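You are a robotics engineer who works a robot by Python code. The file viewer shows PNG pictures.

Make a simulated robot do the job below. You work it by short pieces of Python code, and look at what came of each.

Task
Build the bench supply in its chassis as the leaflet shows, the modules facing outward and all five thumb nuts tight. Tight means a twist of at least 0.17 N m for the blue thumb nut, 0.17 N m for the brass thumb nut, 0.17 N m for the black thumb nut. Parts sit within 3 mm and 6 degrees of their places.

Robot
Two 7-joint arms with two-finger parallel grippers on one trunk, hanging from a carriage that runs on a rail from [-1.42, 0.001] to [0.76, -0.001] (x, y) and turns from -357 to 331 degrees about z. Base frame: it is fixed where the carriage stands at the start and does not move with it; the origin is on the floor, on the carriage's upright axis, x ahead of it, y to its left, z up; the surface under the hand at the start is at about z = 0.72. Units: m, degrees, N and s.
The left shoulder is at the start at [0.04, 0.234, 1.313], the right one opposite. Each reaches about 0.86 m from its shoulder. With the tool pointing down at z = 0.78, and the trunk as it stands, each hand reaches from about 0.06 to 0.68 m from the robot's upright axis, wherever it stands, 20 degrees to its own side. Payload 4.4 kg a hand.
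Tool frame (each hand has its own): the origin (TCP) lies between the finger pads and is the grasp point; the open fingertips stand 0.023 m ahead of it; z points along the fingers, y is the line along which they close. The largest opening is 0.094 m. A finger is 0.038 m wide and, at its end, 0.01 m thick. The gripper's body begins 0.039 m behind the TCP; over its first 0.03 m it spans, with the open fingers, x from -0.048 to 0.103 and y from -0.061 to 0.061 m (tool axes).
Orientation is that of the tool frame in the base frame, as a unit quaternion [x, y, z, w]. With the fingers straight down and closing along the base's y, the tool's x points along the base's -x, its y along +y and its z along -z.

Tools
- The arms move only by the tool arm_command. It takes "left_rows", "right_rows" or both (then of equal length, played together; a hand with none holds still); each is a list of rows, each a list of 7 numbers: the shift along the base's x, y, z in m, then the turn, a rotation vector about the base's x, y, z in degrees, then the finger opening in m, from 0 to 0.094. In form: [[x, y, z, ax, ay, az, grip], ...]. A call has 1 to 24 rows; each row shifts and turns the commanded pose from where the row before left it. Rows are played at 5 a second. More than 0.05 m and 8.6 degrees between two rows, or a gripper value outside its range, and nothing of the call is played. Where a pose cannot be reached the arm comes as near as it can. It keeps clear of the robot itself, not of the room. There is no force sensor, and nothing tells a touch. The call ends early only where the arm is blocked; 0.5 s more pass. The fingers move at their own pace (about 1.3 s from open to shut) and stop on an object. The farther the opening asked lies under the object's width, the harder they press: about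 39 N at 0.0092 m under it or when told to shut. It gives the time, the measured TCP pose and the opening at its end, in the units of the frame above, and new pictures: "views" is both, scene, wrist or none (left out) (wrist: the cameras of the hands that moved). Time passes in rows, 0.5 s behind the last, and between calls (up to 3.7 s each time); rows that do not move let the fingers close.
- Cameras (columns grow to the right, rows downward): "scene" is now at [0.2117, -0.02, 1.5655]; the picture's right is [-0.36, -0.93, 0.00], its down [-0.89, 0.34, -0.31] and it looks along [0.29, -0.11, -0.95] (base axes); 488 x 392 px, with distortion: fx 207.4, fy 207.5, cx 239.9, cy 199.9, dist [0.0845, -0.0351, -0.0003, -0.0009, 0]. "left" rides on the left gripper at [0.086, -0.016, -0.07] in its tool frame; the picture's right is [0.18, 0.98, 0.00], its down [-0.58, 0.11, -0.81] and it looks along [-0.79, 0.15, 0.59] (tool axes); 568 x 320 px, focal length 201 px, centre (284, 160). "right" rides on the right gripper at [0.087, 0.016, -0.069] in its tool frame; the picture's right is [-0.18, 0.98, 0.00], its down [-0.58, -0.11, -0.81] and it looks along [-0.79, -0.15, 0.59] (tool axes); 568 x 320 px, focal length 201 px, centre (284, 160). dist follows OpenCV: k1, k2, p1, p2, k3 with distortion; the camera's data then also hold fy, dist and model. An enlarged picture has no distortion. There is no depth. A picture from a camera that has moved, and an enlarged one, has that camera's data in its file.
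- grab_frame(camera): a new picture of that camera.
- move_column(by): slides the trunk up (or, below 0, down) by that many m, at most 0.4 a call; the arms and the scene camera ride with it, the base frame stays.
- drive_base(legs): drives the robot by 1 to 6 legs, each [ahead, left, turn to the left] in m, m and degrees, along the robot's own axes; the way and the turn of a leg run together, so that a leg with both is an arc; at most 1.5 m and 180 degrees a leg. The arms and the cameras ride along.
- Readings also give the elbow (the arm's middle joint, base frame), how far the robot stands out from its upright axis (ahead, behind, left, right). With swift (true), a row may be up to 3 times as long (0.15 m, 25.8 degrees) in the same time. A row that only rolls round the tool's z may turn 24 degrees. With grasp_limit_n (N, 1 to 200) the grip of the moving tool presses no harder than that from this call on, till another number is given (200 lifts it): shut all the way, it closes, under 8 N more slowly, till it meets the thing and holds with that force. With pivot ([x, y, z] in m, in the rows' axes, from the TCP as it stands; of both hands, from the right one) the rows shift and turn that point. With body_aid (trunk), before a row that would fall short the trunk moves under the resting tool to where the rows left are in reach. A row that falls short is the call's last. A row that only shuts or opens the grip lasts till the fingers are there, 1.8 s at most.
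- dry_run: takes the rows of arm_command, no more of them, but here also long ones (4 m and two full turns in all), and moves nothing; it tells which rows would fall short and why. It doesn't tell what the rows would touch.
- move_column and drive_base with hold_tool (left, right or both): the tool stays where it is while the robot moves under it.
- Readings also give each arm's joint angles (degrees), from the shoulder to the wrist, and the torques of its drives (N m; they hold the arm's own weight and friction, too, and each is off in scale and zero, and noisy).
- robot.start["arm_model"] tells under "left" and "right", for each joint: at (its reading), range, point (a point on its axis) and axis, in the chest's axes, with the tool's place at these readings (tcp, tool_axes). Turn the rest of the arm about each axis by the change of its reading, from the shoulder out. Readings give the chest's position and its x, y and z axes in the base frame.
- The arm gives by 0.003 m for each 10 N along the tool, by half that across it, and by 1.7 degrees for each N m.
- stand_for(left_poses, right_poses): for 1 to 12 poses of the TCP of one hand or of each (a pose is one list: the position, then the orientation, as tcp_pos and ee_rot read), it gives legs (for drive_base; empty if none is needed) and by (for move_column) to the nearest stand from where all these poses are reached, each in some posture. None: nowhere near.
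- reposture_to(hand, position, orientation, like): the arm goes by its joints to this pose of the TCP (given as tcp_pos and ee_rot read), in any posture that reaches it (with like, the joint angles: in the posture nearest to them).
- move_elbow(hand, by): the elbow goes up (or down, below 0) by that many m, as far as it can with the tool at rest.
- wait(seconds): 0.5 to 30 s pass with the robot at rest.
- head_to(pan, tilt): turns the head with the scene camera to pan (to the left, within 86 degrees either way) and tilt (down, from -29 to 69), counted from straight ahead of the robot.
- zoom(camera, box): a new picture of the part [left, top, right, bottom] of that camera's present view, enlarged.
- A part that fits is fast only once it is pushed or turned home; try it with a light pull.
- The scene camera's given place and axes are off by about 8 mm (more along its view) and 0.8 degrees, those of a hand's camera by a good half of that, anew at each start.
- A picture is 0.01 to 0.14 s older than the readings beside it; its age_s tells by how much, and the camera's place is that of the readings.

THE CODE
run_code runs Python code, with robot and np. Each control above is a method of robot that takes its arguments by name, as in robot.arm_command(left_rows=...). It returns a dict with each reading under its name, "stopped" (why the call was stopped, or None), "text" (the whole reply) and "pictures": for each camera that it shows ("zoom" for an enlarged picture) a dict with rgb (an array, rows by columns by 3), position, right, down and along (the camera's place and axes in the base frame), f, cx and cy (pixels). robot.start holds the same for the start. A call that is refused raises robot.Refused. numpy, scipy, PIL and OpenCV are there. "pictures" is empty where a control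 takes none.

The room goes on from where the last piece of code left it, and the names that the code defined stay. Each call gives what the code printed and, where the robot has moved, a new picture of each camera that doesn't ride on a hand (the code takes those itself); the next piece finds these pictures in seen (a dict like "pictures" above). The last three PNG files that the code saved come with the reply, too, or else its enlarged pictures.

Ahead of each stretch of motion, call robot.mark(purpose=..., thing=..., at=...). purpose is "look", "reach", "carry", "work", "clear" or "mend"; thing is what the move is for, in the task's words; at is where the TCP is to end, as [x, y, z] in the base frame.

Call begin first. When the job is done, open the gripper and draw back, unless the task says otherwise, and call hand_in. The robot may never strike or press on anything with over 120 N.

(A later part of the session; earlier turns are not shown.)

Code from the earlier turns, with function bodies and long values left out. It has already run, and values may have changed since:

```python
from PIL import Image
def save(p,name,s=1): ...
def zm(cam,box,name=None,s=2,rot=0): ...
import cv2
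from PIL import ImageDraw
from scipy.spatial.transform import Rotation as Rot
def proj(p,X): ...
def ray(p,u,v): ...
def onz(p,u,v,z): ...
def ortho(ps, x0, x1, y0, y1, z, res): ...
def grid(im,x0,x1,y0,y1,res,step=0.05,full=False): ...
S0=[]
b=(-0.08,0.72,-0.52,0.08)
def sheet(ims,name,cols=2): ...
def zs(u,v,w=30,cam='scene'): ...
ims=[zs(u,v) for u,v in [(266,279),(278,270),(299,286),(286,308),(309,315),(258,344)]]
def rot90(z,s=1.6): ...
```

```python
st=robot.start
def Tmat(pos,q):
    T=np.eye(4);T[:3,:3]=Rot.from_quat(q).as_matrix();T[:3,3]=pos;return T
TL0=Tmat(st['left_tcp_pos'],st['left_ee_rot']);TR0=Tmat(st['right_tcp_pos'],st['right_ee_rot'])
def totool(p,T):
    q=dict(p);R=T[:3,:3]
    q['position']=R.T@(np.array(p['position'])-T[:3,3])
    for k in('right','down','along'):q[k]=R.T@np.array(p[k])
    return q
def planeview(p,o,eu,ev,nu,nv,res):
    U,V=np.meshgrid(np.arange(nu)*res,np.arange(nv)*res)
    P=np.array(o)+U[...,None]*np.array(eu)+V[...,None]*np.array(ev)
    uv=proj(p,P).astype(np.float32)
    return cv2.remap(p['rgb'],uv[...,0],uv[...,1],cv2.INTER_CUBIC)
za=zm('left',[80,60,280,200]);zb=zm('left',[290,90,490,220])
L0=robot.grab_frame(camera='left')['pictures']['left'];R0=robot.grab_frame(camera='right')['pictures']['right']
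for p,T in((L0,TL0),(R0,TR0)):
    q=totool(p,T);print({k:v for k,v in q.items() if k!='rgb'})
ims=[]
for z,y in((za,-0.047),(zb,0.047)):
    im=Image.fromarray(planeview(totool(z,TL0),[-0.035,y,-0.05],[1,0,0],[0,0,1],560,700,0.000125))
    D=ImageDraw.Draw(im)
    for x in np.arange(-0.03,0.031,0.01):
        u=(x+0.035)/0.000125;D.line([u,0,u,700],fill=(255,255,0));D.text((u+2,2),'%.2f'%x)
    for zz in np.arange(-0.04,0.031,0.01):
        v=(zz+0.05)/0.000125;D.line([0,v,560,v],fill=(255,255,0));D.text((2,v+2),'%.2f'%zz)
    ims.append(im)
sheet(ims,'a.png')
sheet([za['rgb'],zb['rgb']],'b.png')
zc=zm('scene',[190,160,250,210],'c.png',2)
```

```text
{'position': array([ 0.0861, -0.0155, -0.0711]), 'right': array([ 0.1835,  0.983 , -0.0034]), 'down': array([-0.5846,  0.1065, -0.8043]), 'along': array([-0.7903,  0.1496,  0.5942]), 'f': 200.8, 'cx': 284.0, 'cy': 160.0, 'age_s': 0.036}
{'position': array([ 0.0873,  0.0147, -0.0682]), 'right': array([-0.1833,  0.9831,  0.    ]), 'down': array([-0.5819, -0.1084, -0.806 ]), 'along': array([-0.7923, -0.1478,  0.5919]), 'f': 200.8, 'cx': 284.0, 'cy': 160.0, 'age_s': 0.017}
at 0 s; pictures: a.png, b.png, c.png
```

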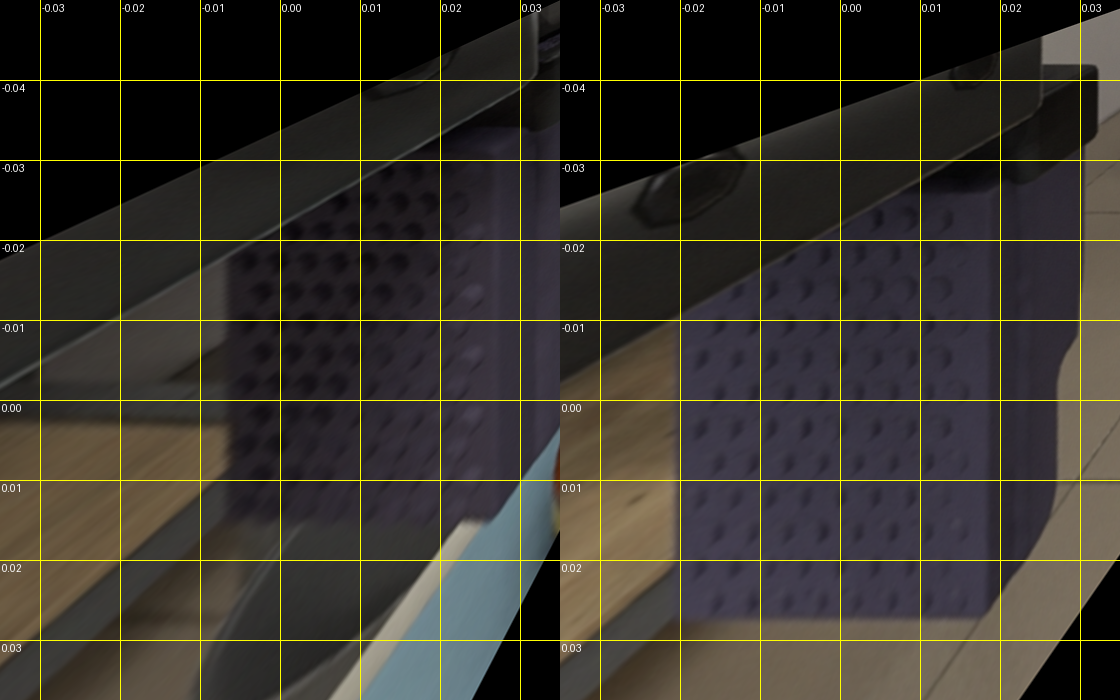

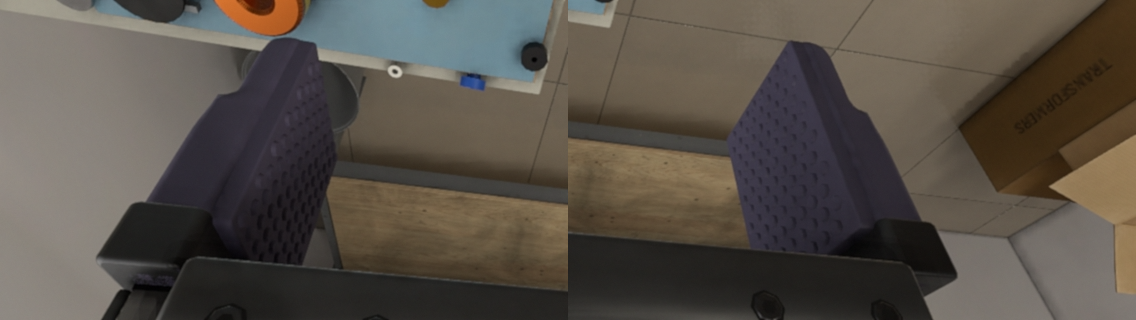

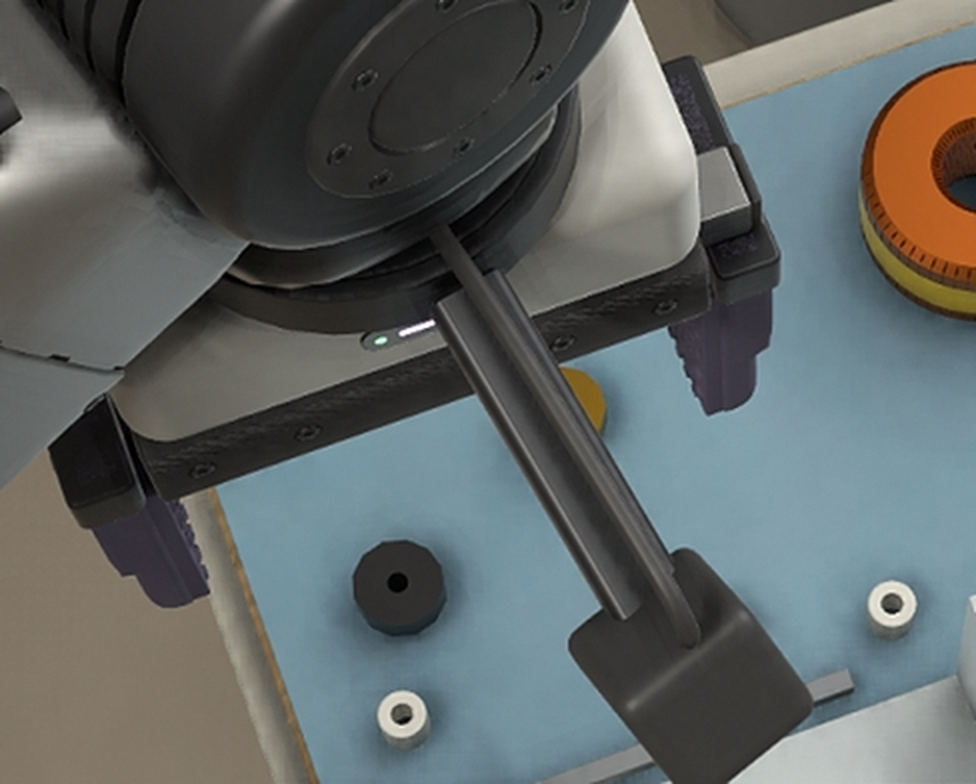

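```python
import time
src=r'''
import numpy as np, cv2, time, pickle
from PIL import Image, ImageDraw
from scipy.spatial.transform import Rotation as Rot
from scipy.optimize import least_squares
from scipy.ndimage import map_coordinates, gaussian_filter, gaussian_filter1d
CAL={'scene':np.zeros(6),'left':np.zeros(6),'right':np.zeros(6)}
VIEWS=[]
def orth(M):
    U,_,Vt=np.linalg.svd(M);return U@Vt
class View:
    def pose(s,cal=None):
        c=CAL[s.cam] if cal is None else cal
        R=s.R0@Rot.from_rotvec(c[3:]).as_matrix();p=s.p0+s.R0@c[:3]
        d=getattr(s,'dp',None)
        if d is not None: p=p+d[:3];R=Rot.from_rotvec(d[3:]).as_matrix()@R
        return p,R
    def proj(s,X,cal=None):
        p,R=s.pose(cal);c=(np.asarray(X,float)-p)@R
        return c[...,:2]/c[...,2:3]*s.f+s.c
    def ray(s,uv,cal=None):
        p,R=s.pose(cal);uv=np.asarray(uv,float)
        d=np.concatenate([(uv-s.c)/s.f,np.ones(uv.shape[:-1]+(1,))],-1)@R.T
        return p,d/np.linalg.norm(d,axis=-1,keepdims=True)
    def onz(s,uv,z):
        p,d=s.ray(uv);return p+d*((z-p[2])/d[...,2:3])
    def onp(s,uv,o,n):
        p,d=s.ray(uv);n=np.asarray(n,float);return p+d*(((np.asarray(o)-p)@n)/(d@n))[...,None]
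def snap(cam,box=None,s=6.0):
    W,H=(488,392) if cam=='scene' else (568,320)
    if box is None: box=[0,0,W,H] if cam=='scene' else [0,0,W,215]
    w,h=W/s,H/s
    nx=max(1,int(np.ceil((box[2]-box[0]-w)/(w*0.9)))+1);ny=max(1,int(np.ceil((box[3]-box[1]-h)/(h*0.9)))+1)
    tiles=[]
    for u in np.linspace(box[0],max(box[0],box[2]-w),nx):
        for v in np.linspace(box[1],max(box[1],box[3]-h),ny):
            u=min(u,W-w);v=min(v,H-h)
            tiles.append(robot.zoom(camera=cam,box=[float(u),float(v),float(u+w),float(v+h)])['pictures']['zoom'])
    V=View();V.cam=cam;t=tiles[0]
    V.p0=np.array(t['position'],float);V.R0=orth(np.stack([t['right'],t['down'],t['along']],1))
    V.f=1200.
    lo=np.min([[-t['cx']/t['f'],-t['cy']/t['f']] for t in tiles],0);hi=np.max([[(W-t['cx'])/t['f'],(H-t['cy'])/t['f']] for t in tiles],0)
    V.c=np.round(-lo*V.f);n=np.ceil((hi-lo)*V.f).astype(int)
    acc=np.zeros((n[1],n[0],3),np.float32);ws=np.zeros((n[1],n[0]),np.float32)
    wt=np.minimum(np.minimum(np.arange(W)+.5,W-.5-np.arange(W))[None,:],np.minimum(np.arange(H)+.5,H-.5-np.arange(H))[:,None]).clip(0,20).astype(np.float32)
    for t in tiles:
        k=V.f/t['f'];ox=V.c[0]+k*(0.5-t['cx']);oy=V.c[1]+k*(0.5-t['cy'])
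        x0=max(0,int(ox)-2);y0=max(0,int(oy)-2);x1=min(n[0],int(ox+k*W)+3);y1=min(n[1],int(oy+k*H)+3)
        M=np.array([[k,0,ox-x0],[0,k,oy-y0]])
        a=cv2.warpAffine(t['rgb'].astype(np.float32),M,(x1-x0,y1-y0),flags=cv2.INTER_CUBIC,borderMode=cv2.BORDER_REPLICATE)
        b=cv2.warpAffine(wt,M,(x1-x0,y1-y0))
        acc[y0:y1,x0:x1]+=a*b[...,None];ws[y0:y1,x0:x1]+=b
    V.im=(acc/np.maximum(ws,1e-6)[...,None]).clip(0,255).astype(np.uint8)
    V.id=len(VIEWS);V.state=dict(LAST);VIEWS.append(V)
    return V
def crop(V,c,w,h=None,size=700,step=None,marks=None,gain=1,gamma=1):
    h=h or w;k=size/w;x0=c[0]-w/2;y0=c[1]-h/2
    a=cv2.warpAffine(V.im,np.array([[k,0,-x0*k],[0,k,-y0*k]]),(size,int(h*k)),flags=cv2.INTER_CUBIC) if k>0.7 else cv2.warpAffine(cv2.GaussianBlur(V.im,(0,0),0.4/k),np.array([[k,0,-x0*k],[0,k,-y0*k]]),(size,int(h*k)))
    if gain!=1 or gamma!=1:a=(((a/255.)**gamma*gain).clip(0,1)*255).astype(np.uint8)
    if marks is not None:
        for m in marks:
            m=(np.asarray(m,float).reshape(-1,2)-[x0,y0])*k
            for q in m:
                if np.all(np.abs(q)<1e4): cv2.circle(a,(int(q[0]*16),int(q[1]*16)),16 if len(m)>6 else 40,(255,0,255),-1,cv2.LINE_AA,4)
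    I=Image.fromarray(a);D=ImageDraw.Draw(I)
    step=step or [t for t in(10,20,50,100,200,500) if t*k>=55][0]
    for x in np.arange(np.ceil(x0/step)*step,x0+w,step):
        D.line([(x-x0)*k,0,(x-x0)*k,8],fill=(255,255,0));D.text(((x-x0)*k+2,8),'%d'%x,fill=(255,40,40))
    for y in np.arange(np.ceil(y0/step)*step,y0+h,step):
        D.line([0,(y-y0)*k,8,(y-y0)*k],fill=(255,255,0));D.text((9,(y-y0)*k-4),'%d'%y,fill=(255,40,40))
    return I
def full(V,size=1700,**k):
    h,w=V.im.shape[:2];return crop(V,(w/2,h/2),w,h,size,**k)
'''
exec(src)
LAST={k:v for k,v in robot.start.items() if k not in('pictures','text','arm_model')}
t=time.time();VL=snap('left');print(time.time()-t,VL.im.shape,VL.c)
VR=snap('right');VS=snap('scene',[185,110,425,365]);print(time.time()-t,VS.im.shape,VS.c)
full(VL).save('a.png');full(VR).save('b.png');full(VS,1400).save('c.png')
```

```text
12.75402569770813 (1285, 3394, 3) [1697.  956.]
46.59134793281555 (1443, 1357, 3) [316. 515.]
at 0 s; pictures: a.png, b.png, c.png
```

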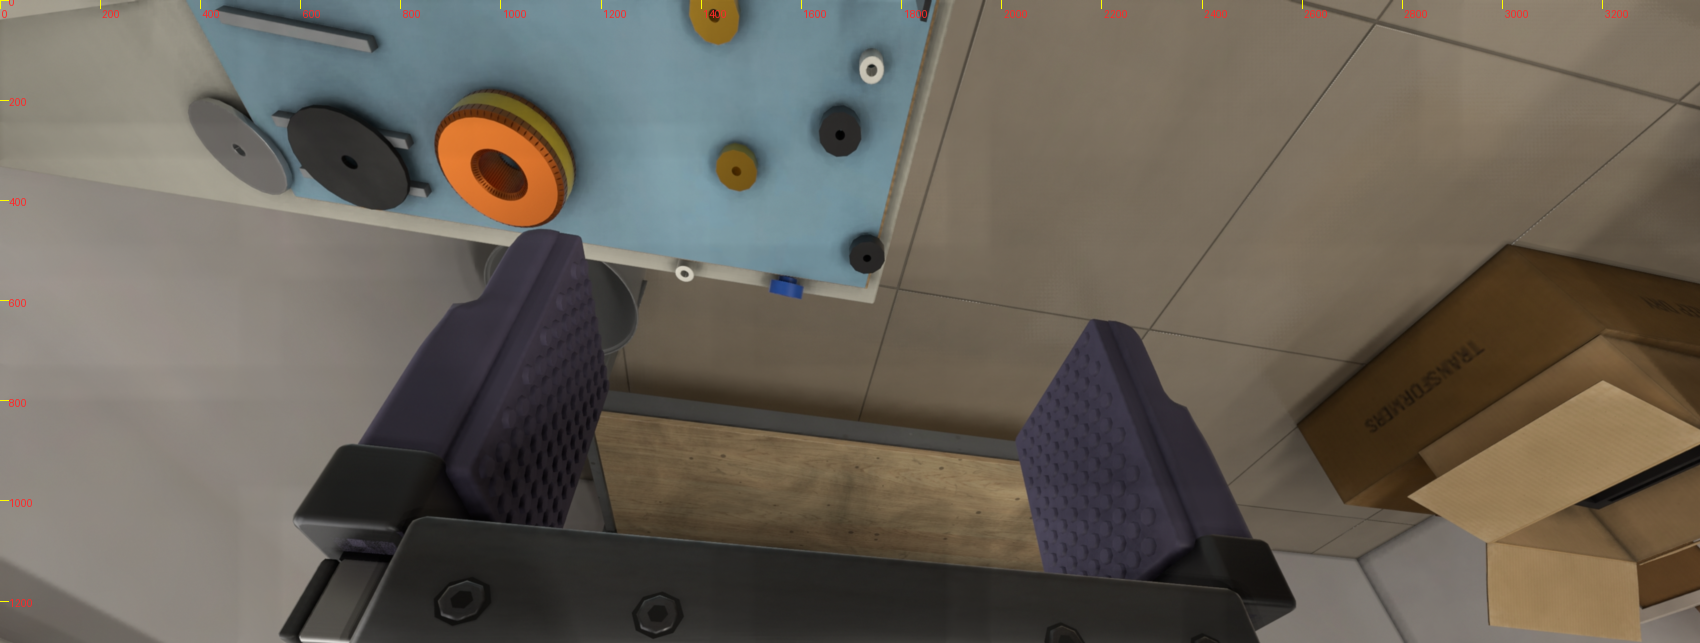

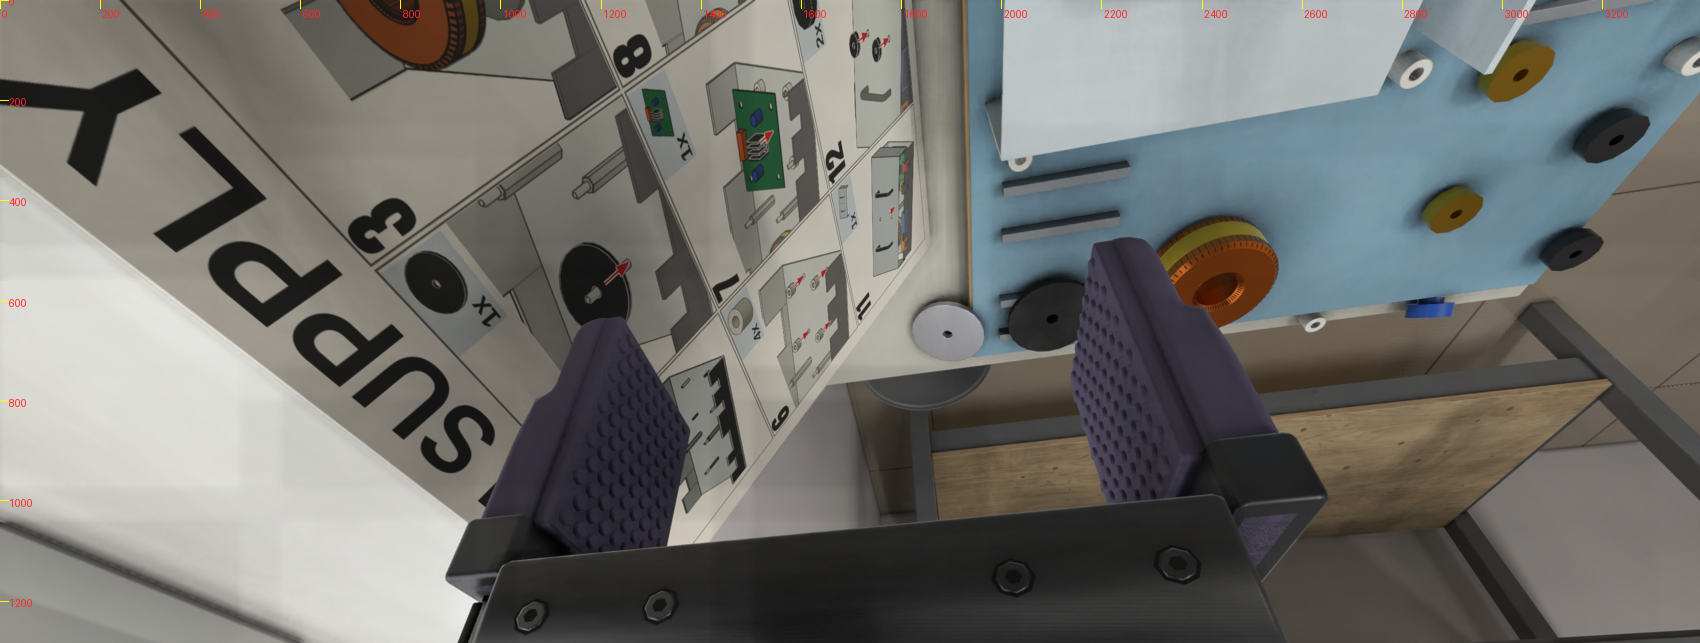

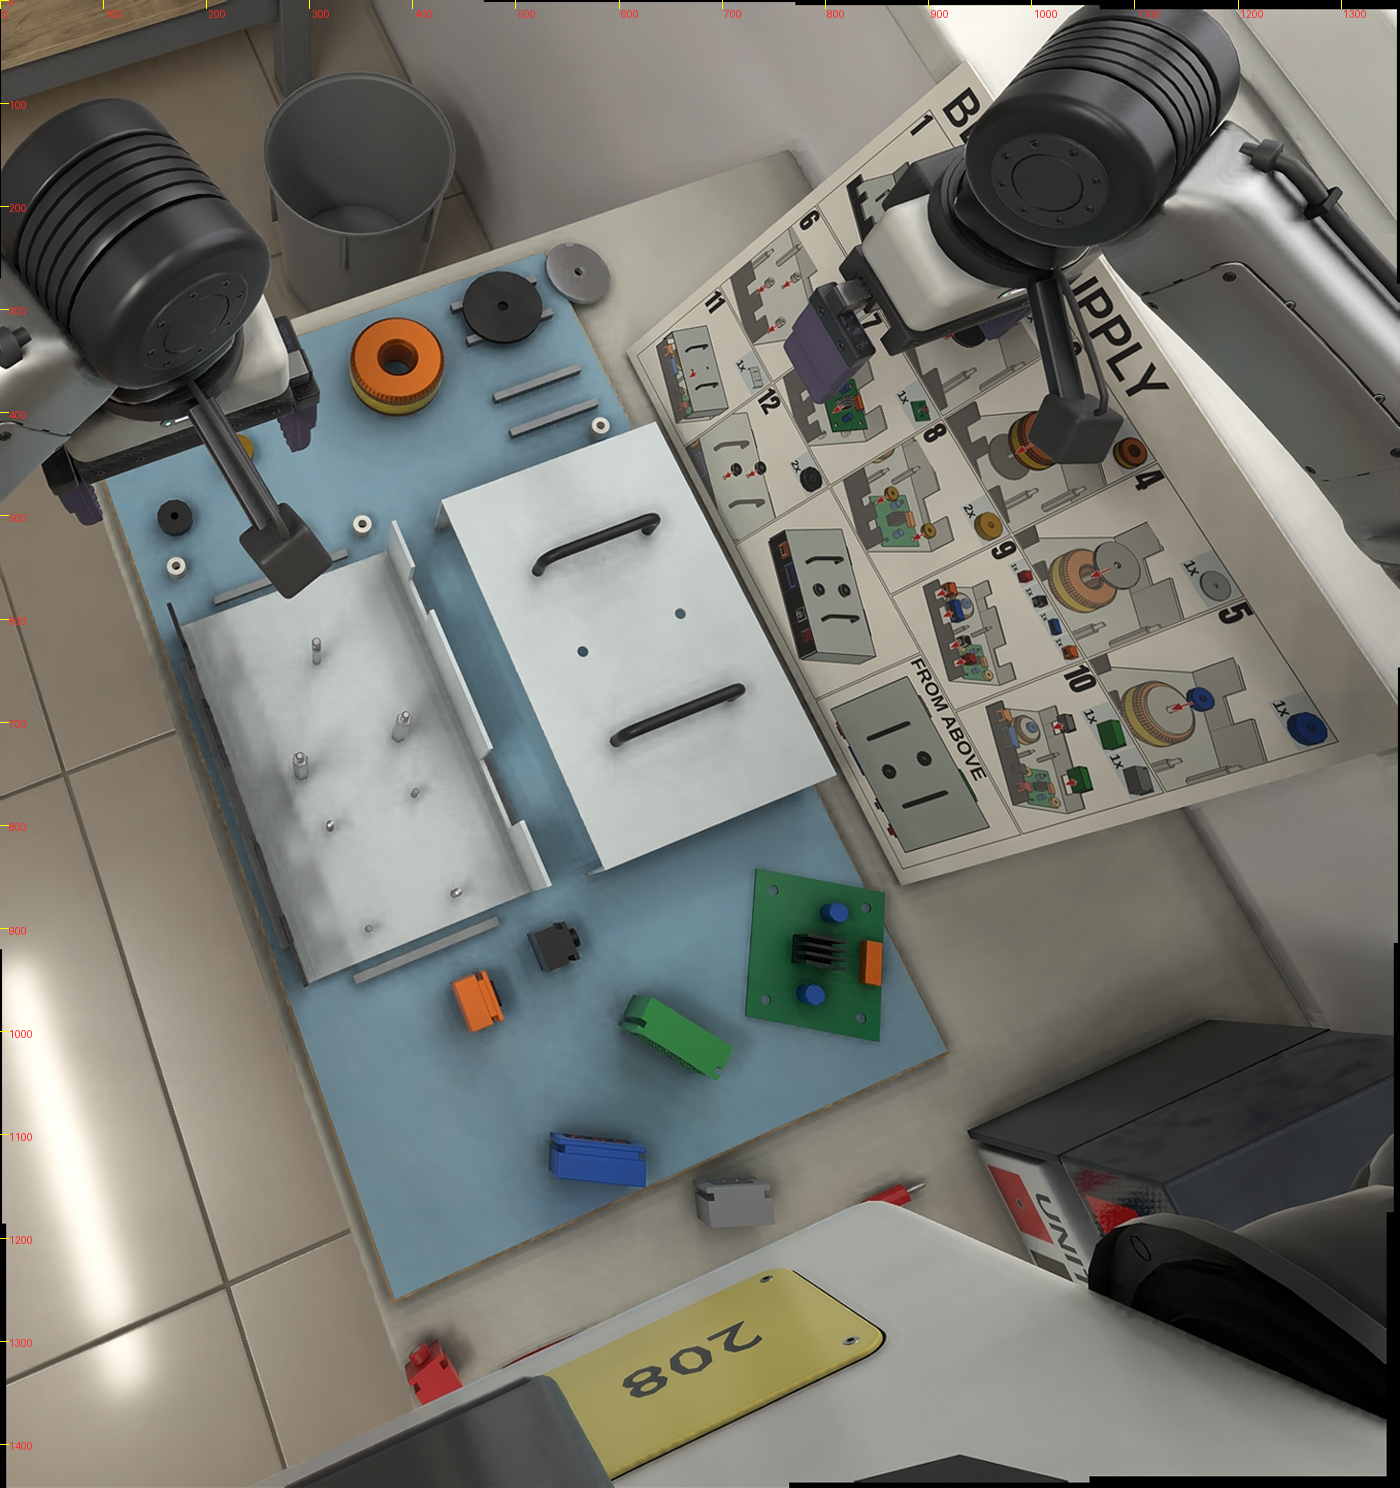

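```python
src2=r'''
def basis(n):
    n=np.asarray(n,float);n=n/np.linalg.norm(n);a=np.cross([0,1,0],n) if abs(n[1])<0.9 else np.cross([0,0,1],n);a/=np.linalg.norm(a);return a,np.cross(n,a)
def circ(c,r,n=(0,0,1),a0=0,a1=360,k=72):
    a,b=basis(n);t=np.radians(np.linspace(a0,a1,k,endpoint=(a1-a0<360)))
    return np.asarray(c,float)+r*(np.cos(t)[:,None]*a+np.sin(t)[:,None]*b)
def edges(V,uv,nrm,band,sig=1.2,pol=0,wt=None):
    s=np.arange(-band-4,band+4.01,0.5);tan=np.stack([-nrm[:,1],nrm[:,0]],1);prof=0
    for o in(-1.5,0,1.5):
        P=(uv[:,None,:]+s[None,:,None]*nrm[:,None,:]+o*tan[:,None,:]-0.5).astype(np.float32)
        prof=prof+cv2.remap(V.im,P[...,0],P[...,1],cv2.INTER_LINEAR,borderMode=cv2.BORDER_REPLICATE).astype(float)/3
    g=gaussian_filter1d(prof,sig*2,axis=1,order=1)
    if wt is not None: m=(g@np.asarray(wt,float)).clip(0,None)
    elif pol==0: m=np.linalg.norm(g,axis=2)
    else: m=(pol*g.sum(2)/1.7).clip(0,None)
    m2=m.copy();m2[:,:8]=0;m2[:,-8:]=0
    i=m2.argmax(1).clip(1,len(s)-2);r=np.arange(len(i));a,b,c=m[r,i-1],m[r,i],m[r,i+1]
    off=s[i]+0.5*np.clip(0.5*(a-c)/np.minimum(a-2*b+c,-1e-9),-1,1)
    ok=(b>=a)&(b>=c)&(uv[:,0]>2)&(uv[:,1]>2)&(uv[:,0]<V.im.shape[1]-2)&(uv[:,1]<V.im.shape[0]-2)
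    return uv+off[:,None]*nrm,b*ok
def fitcirc(V,uv,z,r,band=6,a0=0,a1=360,fixr=False,pol=0,n=(0,0,1),o=None,wt=None,thr=0.3,it=3):
    n=np.asarray(n,float);c=V.onp(uv,[0,0,z] if o is None else o,n);a,b=basis(n)
    for bd in [band]+[max(3,band/2)]*(it-2)+[3]:
        P=circ(c,r,n,a0,a1,90);q=V.proj(P);q2=V.proj(c+(P-c)*1.01);t=V.proj(P+0.01*np.cross(n,P-c))-q
        N=np.stack([t[:,1],-t[:,0]],1);N/=np.linalg.norm(N,axis=1,keepdims=True);N*=np.sign(((q2-q)*N).sum(1))[:,None]
        e,m=edges(V,q,N,bd,pol=pol,wt=wt);k=m>thr*np.percentile(m,75);E=V.onp(e[k],c,n)-c;E=np.stack([E@a,E@b],1)
        px=np.linalg.norm(c-V.pose()[0])/V.f
        f=lambda x:(np.linalg.norm(E-x[:2]*1e-3,axis=1)-(r if fixr else x[2]*1e-3))/px
        so=least_squares(f,[0,0,r*1e3],loss='cauchy',f_scale=0.7);c=c+1e-3*(so.x[0]*a+so.x[1]*b)
        if not fixr:r=so.x[2]*1e-3
    return dict(uv=V.proj(c),c=c,r=r,e=e[k],res=np.median(np.abs(so.fun)),V=V,pts=V.proj(circ(c,r,n,k=36)))
def showfit(F,size=300,k=2.5,**kw):
    w=max(40,k*np.ptp(F['pts'],axis=0).max());return crop(F['V'],F['uv'],w,size=size,marks=[F['pts'],F['uv']],**kw)
def tri(obs):
    A=0;b=0
    for V,uv in obs:
        p,d=V.ray(uv);M=np.eye(3)-np.outer(d,d);A=A+M;b=b+M@p
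    X=np.linalg.solve(A,b);return X,[np.round(V.proj(X)-uv,1) for V,uv in obs]
'''
exec(src2)
OBS={}
picks={'steel':(0.725,0.003,[(VL,477,299),(VR,1892,667),(VS,560,263)]),
'rubber':(0.73,0.0037,[(VL,698,322),(VR,2100,637),(VS,487,297)]),
'spD':(0.735,0.0062,[(VL,1367,545),(VR,2625,647)]),
'brB':(0.735,0.0027,[(VL,1470,341),(VR,2907,425)]),
'brA':(0.735,0.0027,[(VL,1426,30),(VR,3035,150)]),
'bkA':(0.735,0.0027,[(VL,1677,269),(VR,3224,278),(VS,168.7,500)]),
'bkB':(0.735,0.0027,[(VL,1731,514),(VR,3146,493)]),
'spC':(0.735,0.0062,[(VL,1740,140),(VS,170.6,548.6)]),
'spB':(0.735,0.0062,[(VR,2827,146),(VS,351,507)]),
'spA':(0.735,0.0027,[(VR,2036,321),(VS,582.5,412)])}
ims=[]
for n,(z,r,l) in picks.items():
    for V,u,v in l:
        F=fitcirc(V,(u,v),z,r,band=4,pol=(-1 if r>0.006 else 1));OBS.setdefault(n,[]).append((V,F['uv']));ims.append(showfit(F,240,gamma=0.7))
        print(n,V.cam,F['uv'],F['c'],round(F['r'],4),round(F['res'],2))
    print('   ',tri(OBS[n]))
sheet(ims,'a.png',6)
sheet([crop(V,c,120,size=400,gamma=0.7) for V,c in[(VL,(1150,480)),(VL,(1215,770)),(VL,(2190,650)),(VL,(2030,880)),(VR,(1240,645)),(VR,(1375,865)),(VR,(2190,490)),(VR,(2140,750))]],'b.png',4)
```

```text
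steel left [475.7273 297.3596] [ 0.606  -0.3933  0.725 ] 0.0026 0.6
steel right [1891.0311  667.2373] [ 0.5996 -0.3845  0.725 ] 0.0033 0.74
steel scene [560.6376 263.5433] [ 0.5977 -0.3771  0.725 ] 0.0027 0.2
    (array([ 0.5976, -0.3819,  0.7302]), [array([ 15.1, -12.8]), array([8.1, 4.3]), array([ 6.9, -5.3])])
rubber left [697.6246 323.5285] [ 0.5991 -0.3259  0.73  ] 0.0041 0.02
rubber right [2100.4446  636.3088] [ 0.5947 -0.3122  0.73  ] 0.0039 0.06
rubber scene [487.4459 296.6883] [ 0.5893 -0.3094  0.73  ] 0.004 0.04
    (array([ 0.5876, -0.3123,  0.7403]), [array([ 14.9, -12.9]), array([7.3, 3.3]), array([ 6.2, -5.9])])
spD left [1366.3944  546.3584] [ 0.6392 -0.1229  0.735 ] 0.0065 0.12
spD right [2625.6113  648.6413] [ 0.6288 -0.1343  0.735 ] 0.0062 0.14
    (array([ 0.6442, -0.1242,  0.7234]), [array([ 2.1, -7.9]), array([-2.1,  8.3])])
brB left [1469.8859  341.5043] [ 0.5581 -0.0887  0.735 ] 0.0029 0.03
brB right [2906.7677  427.3266] [ 0.555  -0.0885  0.735 ] 0.0027 0.02
    (array([ 0.5565, -0.0884,  0.7352]), [array([ 1.2, -4.6]), array([-2.2,  5. ])])
brA left [1425.3521   31.2199] [ 0.4797 -0.1027  0.735 ] 0.0028 0.04
brA right [3035.4872  149.7401] [ 0.4798 -0.1016  0.735 ] 0.0028 0.03
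    (array([ 0.4793, -0.1026,  0.736 ]), [array([ 0. , -0.2]), array([-0.1,  0.2])])
bkA left [1676.8543  269.5037] [ 0.5253 -0.029   0.735 ] 0.0028 0.04
bkA right [3226.7001  279.5096] [ 0.5237 -0.0309  0.735 ] 0.0027 0.04
bkA scene [169.1713 500.03  ] [ 0.518  -0.0231  0.735 ] 0.0026 0.03
    (array([ 0.5245, -0.0262,  0.7305]), [array([ 9.9, -8.1]), array([ 5.7, -8.5]), array([ 1.8, -7.1])])
bkB left [1730.6248  515.3005] [0.6028 0.0036 0.735 ] 0.0028 0.02
bkB right [3148.0856  492.4368] [ 0.5922 -0.0032  0.735 ] 0.0026 0.44
    (array([0.6018, 0.0048, 0.7297]), [array([  3.7, -10.9]), array([-6.1, 13.1])])
spC left [1739.8753  139.9039] [ 0.4889 -0.0177  0.735 ] 0.0066 0.07
spC scene [170.723  548.5388] [ 0.4825 -0.0121  0.735 ] 0.0064 0.03
    (array([ 0.5035, -0.0121,  0.6815]), [array([  3.8, -12.5]), array([-0.9, -4.3])])
spB right [2826.8887  147.7361] [ 0.4701 -0.1518  0.735 ] 0.0064 0.05
spB scene [351.3245 507.8652] [ 0.4643 -0.1453  0.735 ] 0.0064 0.02
    (array([ 0.4697, -0.1471,  0.7286]), [array([  7.9, -16.3]), array([-0.6, -4.5])])
spA right [2036.8718  318.6526] [ 0.4768 -0.3393  0.735 ] 0.0029 0.08
spA scene [582.2596 412.3557] [ 0.4722 -0.3348  0.735 ] 0.0028 0.03
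    (array([ 0.4763, -0.3378,  0.7305]), [array([  3. , -11.1]), array([ 0. , -3.6])])
at 0 s; pictures: a.png, b.png
```

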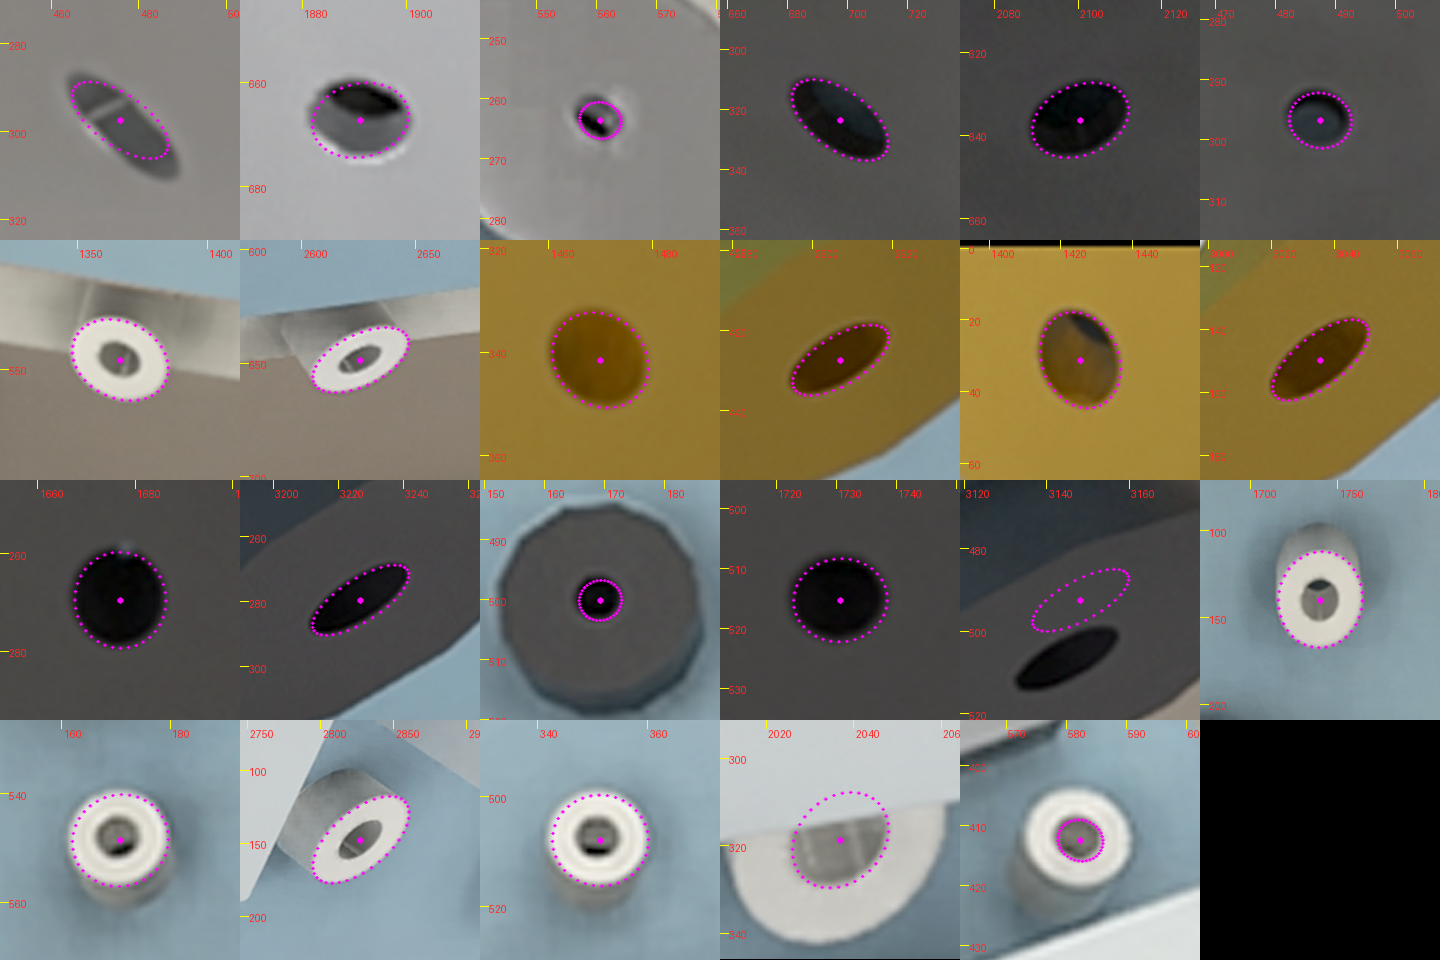

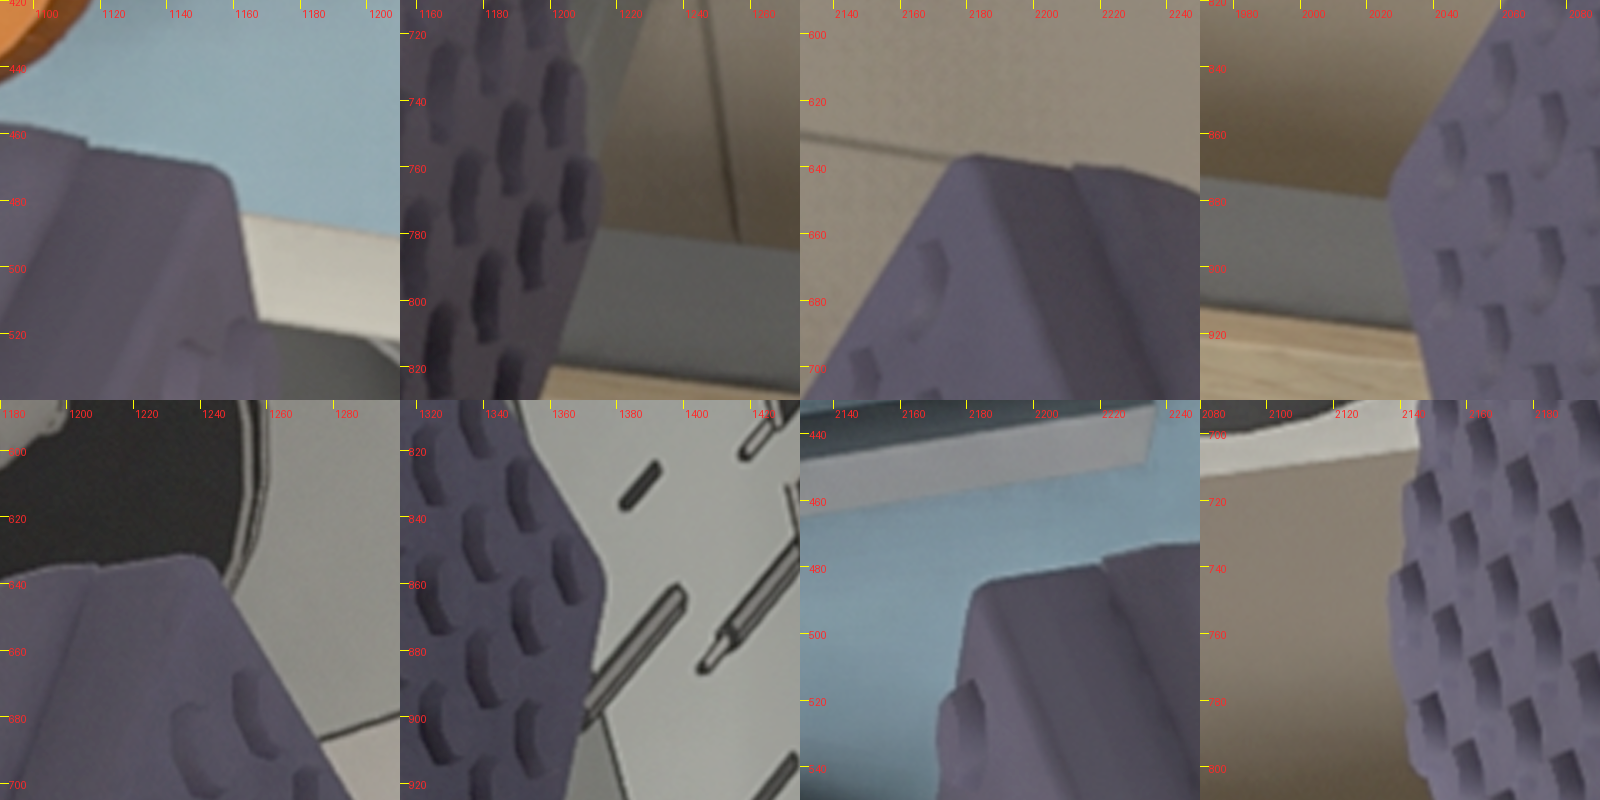

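```python
OBS['bkB'][1]=(VR,fitcirc(VR,(3145,506),0.735,0.0027,band=4,pol=1)['uv'])
OBS['steel']=[(VL,np.array([477,299.])),(VR,np.array([1890.7,666.7])),(VS,np.array([560.6,263.]))]
OBS['spA'][0]=(VR,np.array([2034.,319.5]))
src3=r'''
def mkX(pos,al):
    al=np.array(al,float);al/=np.linalg.norm(al);r=np.cross(al,[0,0,1.]);r/=np.linalg.norm(r)
    if r[1]<0:r=-r
    X=np.eye(4);X[:3,:3]=np.stack([r,np.cross(al,r),al],1);X[:3,3]=pos;return X
XN={'left':mkX([0.0865,-0.0161,-0.0695],[-0.7923,0.1478,0.5919]),'right':mkX([0.0865,0.0161,-0.0695],[-0.7923,-0.1478,0.5919])}
def toolT(V):
    T=np.eye(4);T[:3,:3]=V.R0;T[:3,3]=V.p0
    d=getattr(V,'dp',None)
    if d is not None: T[:3,3]+=d[:3];T[:3,:3]=Rot.from_rotvec(d[3:]).as_matrix()@T[:3,:3]
    return T@np.linalg.inv(XN[V.cam])
def toolview(V):
    U=View();U.__dict__.update(V.__dict__);U.dp=None;U.p0=XN[V.cam][:3,3];U.R0=XN[V.cam][:3,:3];return U
def ap(T,X): return np.asarray(X,float)@T[:3,:3].T+T[:3,3]
'''
exec(src3)
print(XN)
print(toolT(VL),toolT(VR))
UL,UR=toolview(VL),toolview(VR)
ims=[];SC={}
for U,l in((UL,[(921,1198),(1314,1226),(2120,1280)]),(UR,[(1060,1230),(1317,1209),(2022,1151),(2351,1126)])):
    for uv in l:
        ims.append(crop(U,uv,140,size=350,gamma=0.55,gain=1.3));print(U.cam,U.onp(uv,[0.03,0,0],[1,0,0]))
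sheet(ims,'a.png',4)
```

```text
{'left': array([[ 0.1834, -0.5819, -0.7923,  0.0865],
       [ 0.983 ,  0.1085,  0.1478, -0.0161],
       [-0.    , -0.806 ,  0.5919, -0.0695],
       [ 0.    ,  0.    ,  0.    ,  1.    ]]), 'right': array([[-0.1834, -0.5819, -0.7923,  0.0865],
       [ 0.983 , -0.1085, -0.1478,  0.0161],
       [ 0.    , -0.806 ,  0.5919, -0.0695],
       [ 0.    ,  0.    ,  0.    ,  1.    ]])}
[[-1.     -0.0002 -0.0014  0.4473]
 [-0.0002  1.      0.0008 -0.0378]
 [ 0.0014  0.0008 -1.      1.0411]
 [ 0.      0.      0.      1.    ]] [[-1.     -0.0001 -0.      0.389 ]
 [-0.0001  1.     -0.0021 -0.4162]
 [ 0.     -0.0021 -1.      0.9979]
 [ 0.      0.      0.      1.    ]]
left [ 0.03   -0.0417 -0.0459]
left [ 0.03   -0.0242 -0.0459]
left [ 0.03    0.0173 -0.0456]
right [ 0.03   -0.0313 -0.0417]
right [ 0.03   -0.0157 -0.0417]
right [ 0.03    0.0222 -0.0417]
right [ 0.03    0.0377 -0.0418]
at 0 s; pictures: a.png
```

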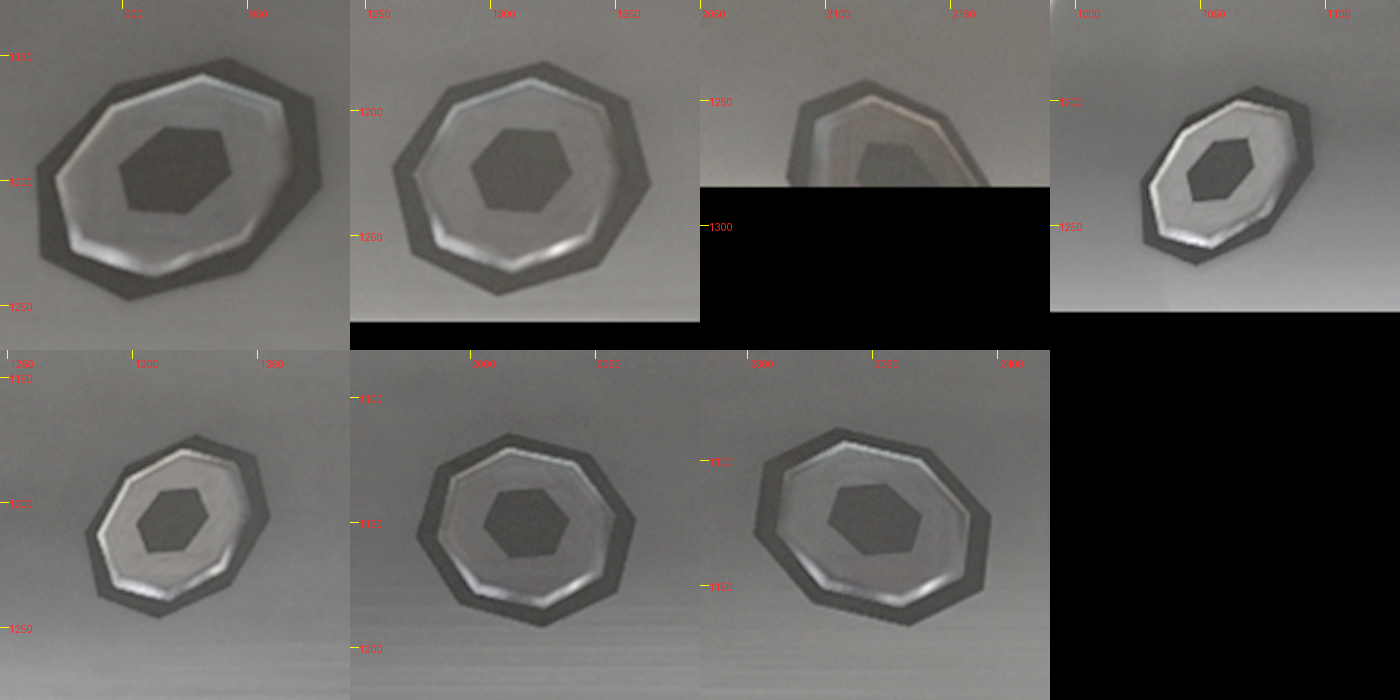

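```python
VL2=snap('left',[330,190,430,240]);UL2=toolview(VL2)
TOBS=[] # (view in tool frame, uv, function of gripper parameters, sigma)
G0=np.array([0.019,0.0003,0.023,0.03,-0.044,0.02,0.036]);GS=np.array([0.0005,0.0007,0.0006,0.01,0.01,0.01,0.01])
def fc(sx,sy,w): return lambda g:np.array([sx*g[0],sy*(w/2+g[1]),g[2]])
def scw(k): return lambda g:np.array([g[3],[-g[6],-g[5],g[5],g[6]][k],g[4]])
for U,l in((UL,[(1158,470),(1213,773),(2178,636),(2025,876)]),(UR,[(1241,630),(1378,860),(2183,484.5),(2139,752)])):
    for uv,(sx,sy) in zip(l,[(1,-1),(-1,-1),(1,1),(-1,1)]): TOBS.append((U,np.array(uv,float),fc(sx,sy,0.094),2.5))
for U,l in((UL,[(921,1196),(1312.5,1224)]),(UR,[(1058,1227.5),(1316,1207.5),(2022.5,1150.3),(2350.7,1123.3)])):
    for k,uv in enumerate(l): TOBS.append((U,np.array(uv,float),scw(k),0.7))
for k,uv in((2,(2118,1282)),(3,(2408,1300))):
    F=fitcirc(UL2,np.array(uv)-VL.c+VL2.c,0,0.0007,band=8,n=(1,0,0),o=[0.03,0,0],pol=1);print(F['uv']-VL2.c+VL.c,F['r'],F['res']);TOBS.append((UL2,F['uv'],scw(k),0.7))
src4=r'''
PT={};GP=G0.copy()
def BA(sp=0.0005,sr=0.001,extra=None,verbose=True,ss=None):
    global GP
    names=[n for n in OBS if len(OBS[n])>=2];vs=sorted({V.id for n in names for V,_ in OBS[n]});vs=[VIEWS[i] for i in vs]
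    for n in names:
        if n not in PT: PT[n]=tri(OBS[n])[0]
    cams=['scene','left','right'];by={V.id:[(i,uv) for i,n in enumerate(names) for W,uv in OBS[n] if W is V] for V in vs}
    by={k:(np.array([a for a,_ in v]),np.array([b for _,b in v])) for k,v in by.items()}
    x0=np.concatenate([CAL[c] for c in cams]+[GP]+[(V.dp if getattr(V,'dp',None) is not None else np.zeros(6)) for V in vs]+[PT[n] for n in names])
    o=18+len(G0);o2=o+6*len(vs)
    def f(x,split=False):
        for i,c in enumerate(cams):CAL[c]=x[6*i:6*i+6].copy()
        g=x[18:o];P=x[o2:].reshape(-1,3);r1=[];r2=[];r3=[]
        for i,V in enumerate(vs):
            V.dp=x[o+6*i:o+6*i+6].copy();k,uv=by[V.id];e=(V.proj(P[k])-uv).ravel()/0.6
            r1.append(np.sign(e)*np.sqrt(2*4*(np.sqrt(1+e*e/4)-1)));r3.append(V.dp/np.array([sp]*3+[sr]*3))
        for U,uv,fn,s in TOBS:r2.append((U.proj(fn(g))-uv)/s)
        r3+=[CAL['scene']/np.array([.005,.005,.009,.009,.009,.009]),CAL['left']/np.array([.003,.003,.005,.005,.005,.005]),CAL['right']/np.array([.003,.003,.005,.005,.005,.005]),(g-G0)/GS]
        if extra:r3.append(np.array(extra(dict(zip(names,P)))))
        if split:return r1,r2,r3
        return np.concatenate(r1+r2+r3)
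    so=least_squares(f,x0,x_scale=1e-3,diff_step=None,method='lm',max_nfev=20000);r1,r2,r3=f(so.x,True);GP=so.x[18:o]
    C=np.linalg.inv(so.jac.T@so.jac);sd=np.sqrt(np.diag(C))
    for n,p in zip(names,so.x[o2:].reshape(-1,3)):PT[n]=p
    if verbose:
        print('cost',round(2*so.cost,1),'dof',len(so.fun)-len(x0),'px',round(0.6*np.sqrt(np.mean(np.concatenate(r1)**2)),2),'tool',np.round(np.sqrt(np.mean(np.concatenate(r2)**2)),2))
        for i,c in enumerate(cams):print(c,np.round(CAL[c]*1e3,2),np.round(sd[6*i:6*i+6]*1e3,2))
        print('G',GP)
        if verbose>1:
            for V,r in zip(vs,r1):print(V.id,V.cam,np.round(V.dp*1e3,2),np.round(np.abs(r).max()*0.6,1))
        for i,n in enumerate(names):print(n,PT[n],np.round(sd[o2+3*i:o2+3*i+3]*1e3,1),len(OBS[n]))
'''
exec(src4)
ex=lambda P:[(P['spA'][2]-P['spB'][2])/0.0002,(P['spC'][2]-P['spB'][2])/0.0002,(P['brA'][2]-P['brB'][2])/0.0002,(P['bkA'][2]-P['bkB'][2])/0.0002]
BA(extra=ex,verbose=2)
```

```text
[2129.193  1282.7464] 0.0008717761763322177 0.4498085035628584
[2405.6296 1300.3366] 0.0008403994428655916 0.7075011847045594
cost 137.4 dof 52 px 0.16 tool 1.73
scene [ -1.29  -1.05 -13.     7.22  -1.07  -2.92] [4.13 3.81 2.54 4.44 4.55 2.03]
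left [ 1.16  3.12  1.65  2.02 16.03 -0.19] [0.19 0.63 1.44 2.76 1.39 0.72]
right [ -2.3    4.33  -7.8  -11.11   4.93  -1.71] [0.19 0.64 1.55 2.61 1.41 0.73]
G [ 0.0183  0.0004  0.0234  0.025  -0.0462  0.022   0.0398]
0 left [ 0.29 -0.09 -0.42  0.98  0.25 -1.47] 0.4
1 right [-0.29  0.07  0.38 -0.47 -0.42  1.87] 0.5
2 scene [ 0.    0.01  0.04 -0.03 -0.08  0.04] 0.2
steel [ 0.6111 -0.3836  0.7233] [2.  0.8 2.1] 3
rubber [ 0.5976 -0.3108  0.7374] [1.8 0.6 2. ] 3
spD [ 0.6486 -0.1159  0.725 ] [2.  0.7 2.1] 2
brB [ 0.5586 -0.0809  0.738 ] [1.7 0.7 1.9] 2
brA [ 0.4811 -0.0957  0.738 ] [1.5 0.6 1.9] 2
bkA [ 0.5262 -0.0219  0.7373] [1.7 0.8 2. ] 3
bkB [0.6029 0.0114 0.7373] [1.9 1.  2.1] 2
spC [ 0.4899 -0.011   0.7368] [1.6 0.8 2. ] 2
spB [ 0.4721 -0.1461  0.7368] [1.5 0.8 2. ] 2
spA [ 0.4807 -0.3391  0.7368] [1.6 0.6 2. ] 2
at 0 s; pictures: 142_zoom.png, 143_zoom.png
```

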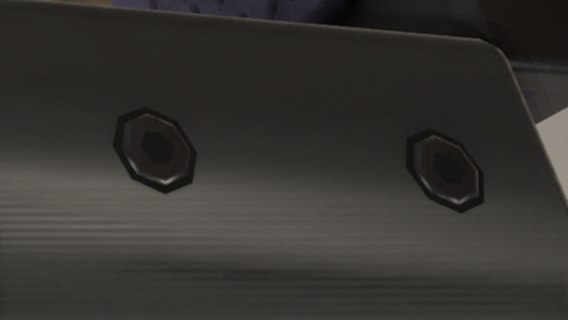

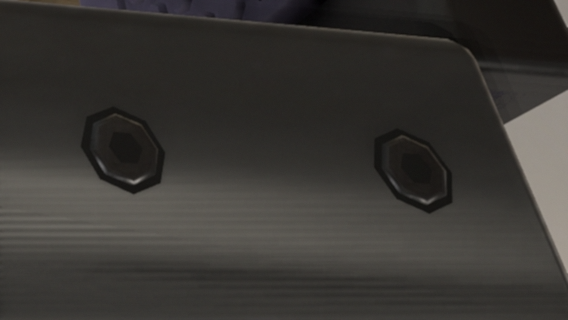

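```python
for U,uv,fn,s in TOBS: print(U.cam,uv,np.round(U.proj(fn(GP))-uv,1))
sheet([crop(U,uv,120,size=400,gamma=0.55,gain=1.3,marks=[uv]) for U,uv,fn,s in TOBS[-2:]],'a.png');print(VL2.c,VL.c)
```

```text
left [1158.  470.] [-1.9 -1.6]
left [1213.  773.] [-3.6 -1.4]
left [2178.  636.] [-2.8  2. ]
left [2025.  876.] [-2.9 -0.3]
right [1241.  630.] [-3.9  0.3]
right [1378.  860.] [-3.3 -5.5]
right [2183.   484.5] [-3.  -0.8]
right [2139.  752.] [-3.6  8. ]
left [ 921. 1196.] [1.2 0.7]
left [1312.5 1224. ] [-0.7  0.1]
right [1058.  1227.5] [ 1.  -0.1]
right [1316.  1207.5] [-1.4 -0.6]
right [2022.5 1150.3] [ 1.3 -0.2]
right [2350.7 1123.3] [-0.4  0.7]
left [157.193  147.7464] [-3.3 -1.5]
left [433.6296 165.3366] [3.3 0.8]
[-275. -179.] [1697.  956.]
at 0 s; pictures: a.png
```

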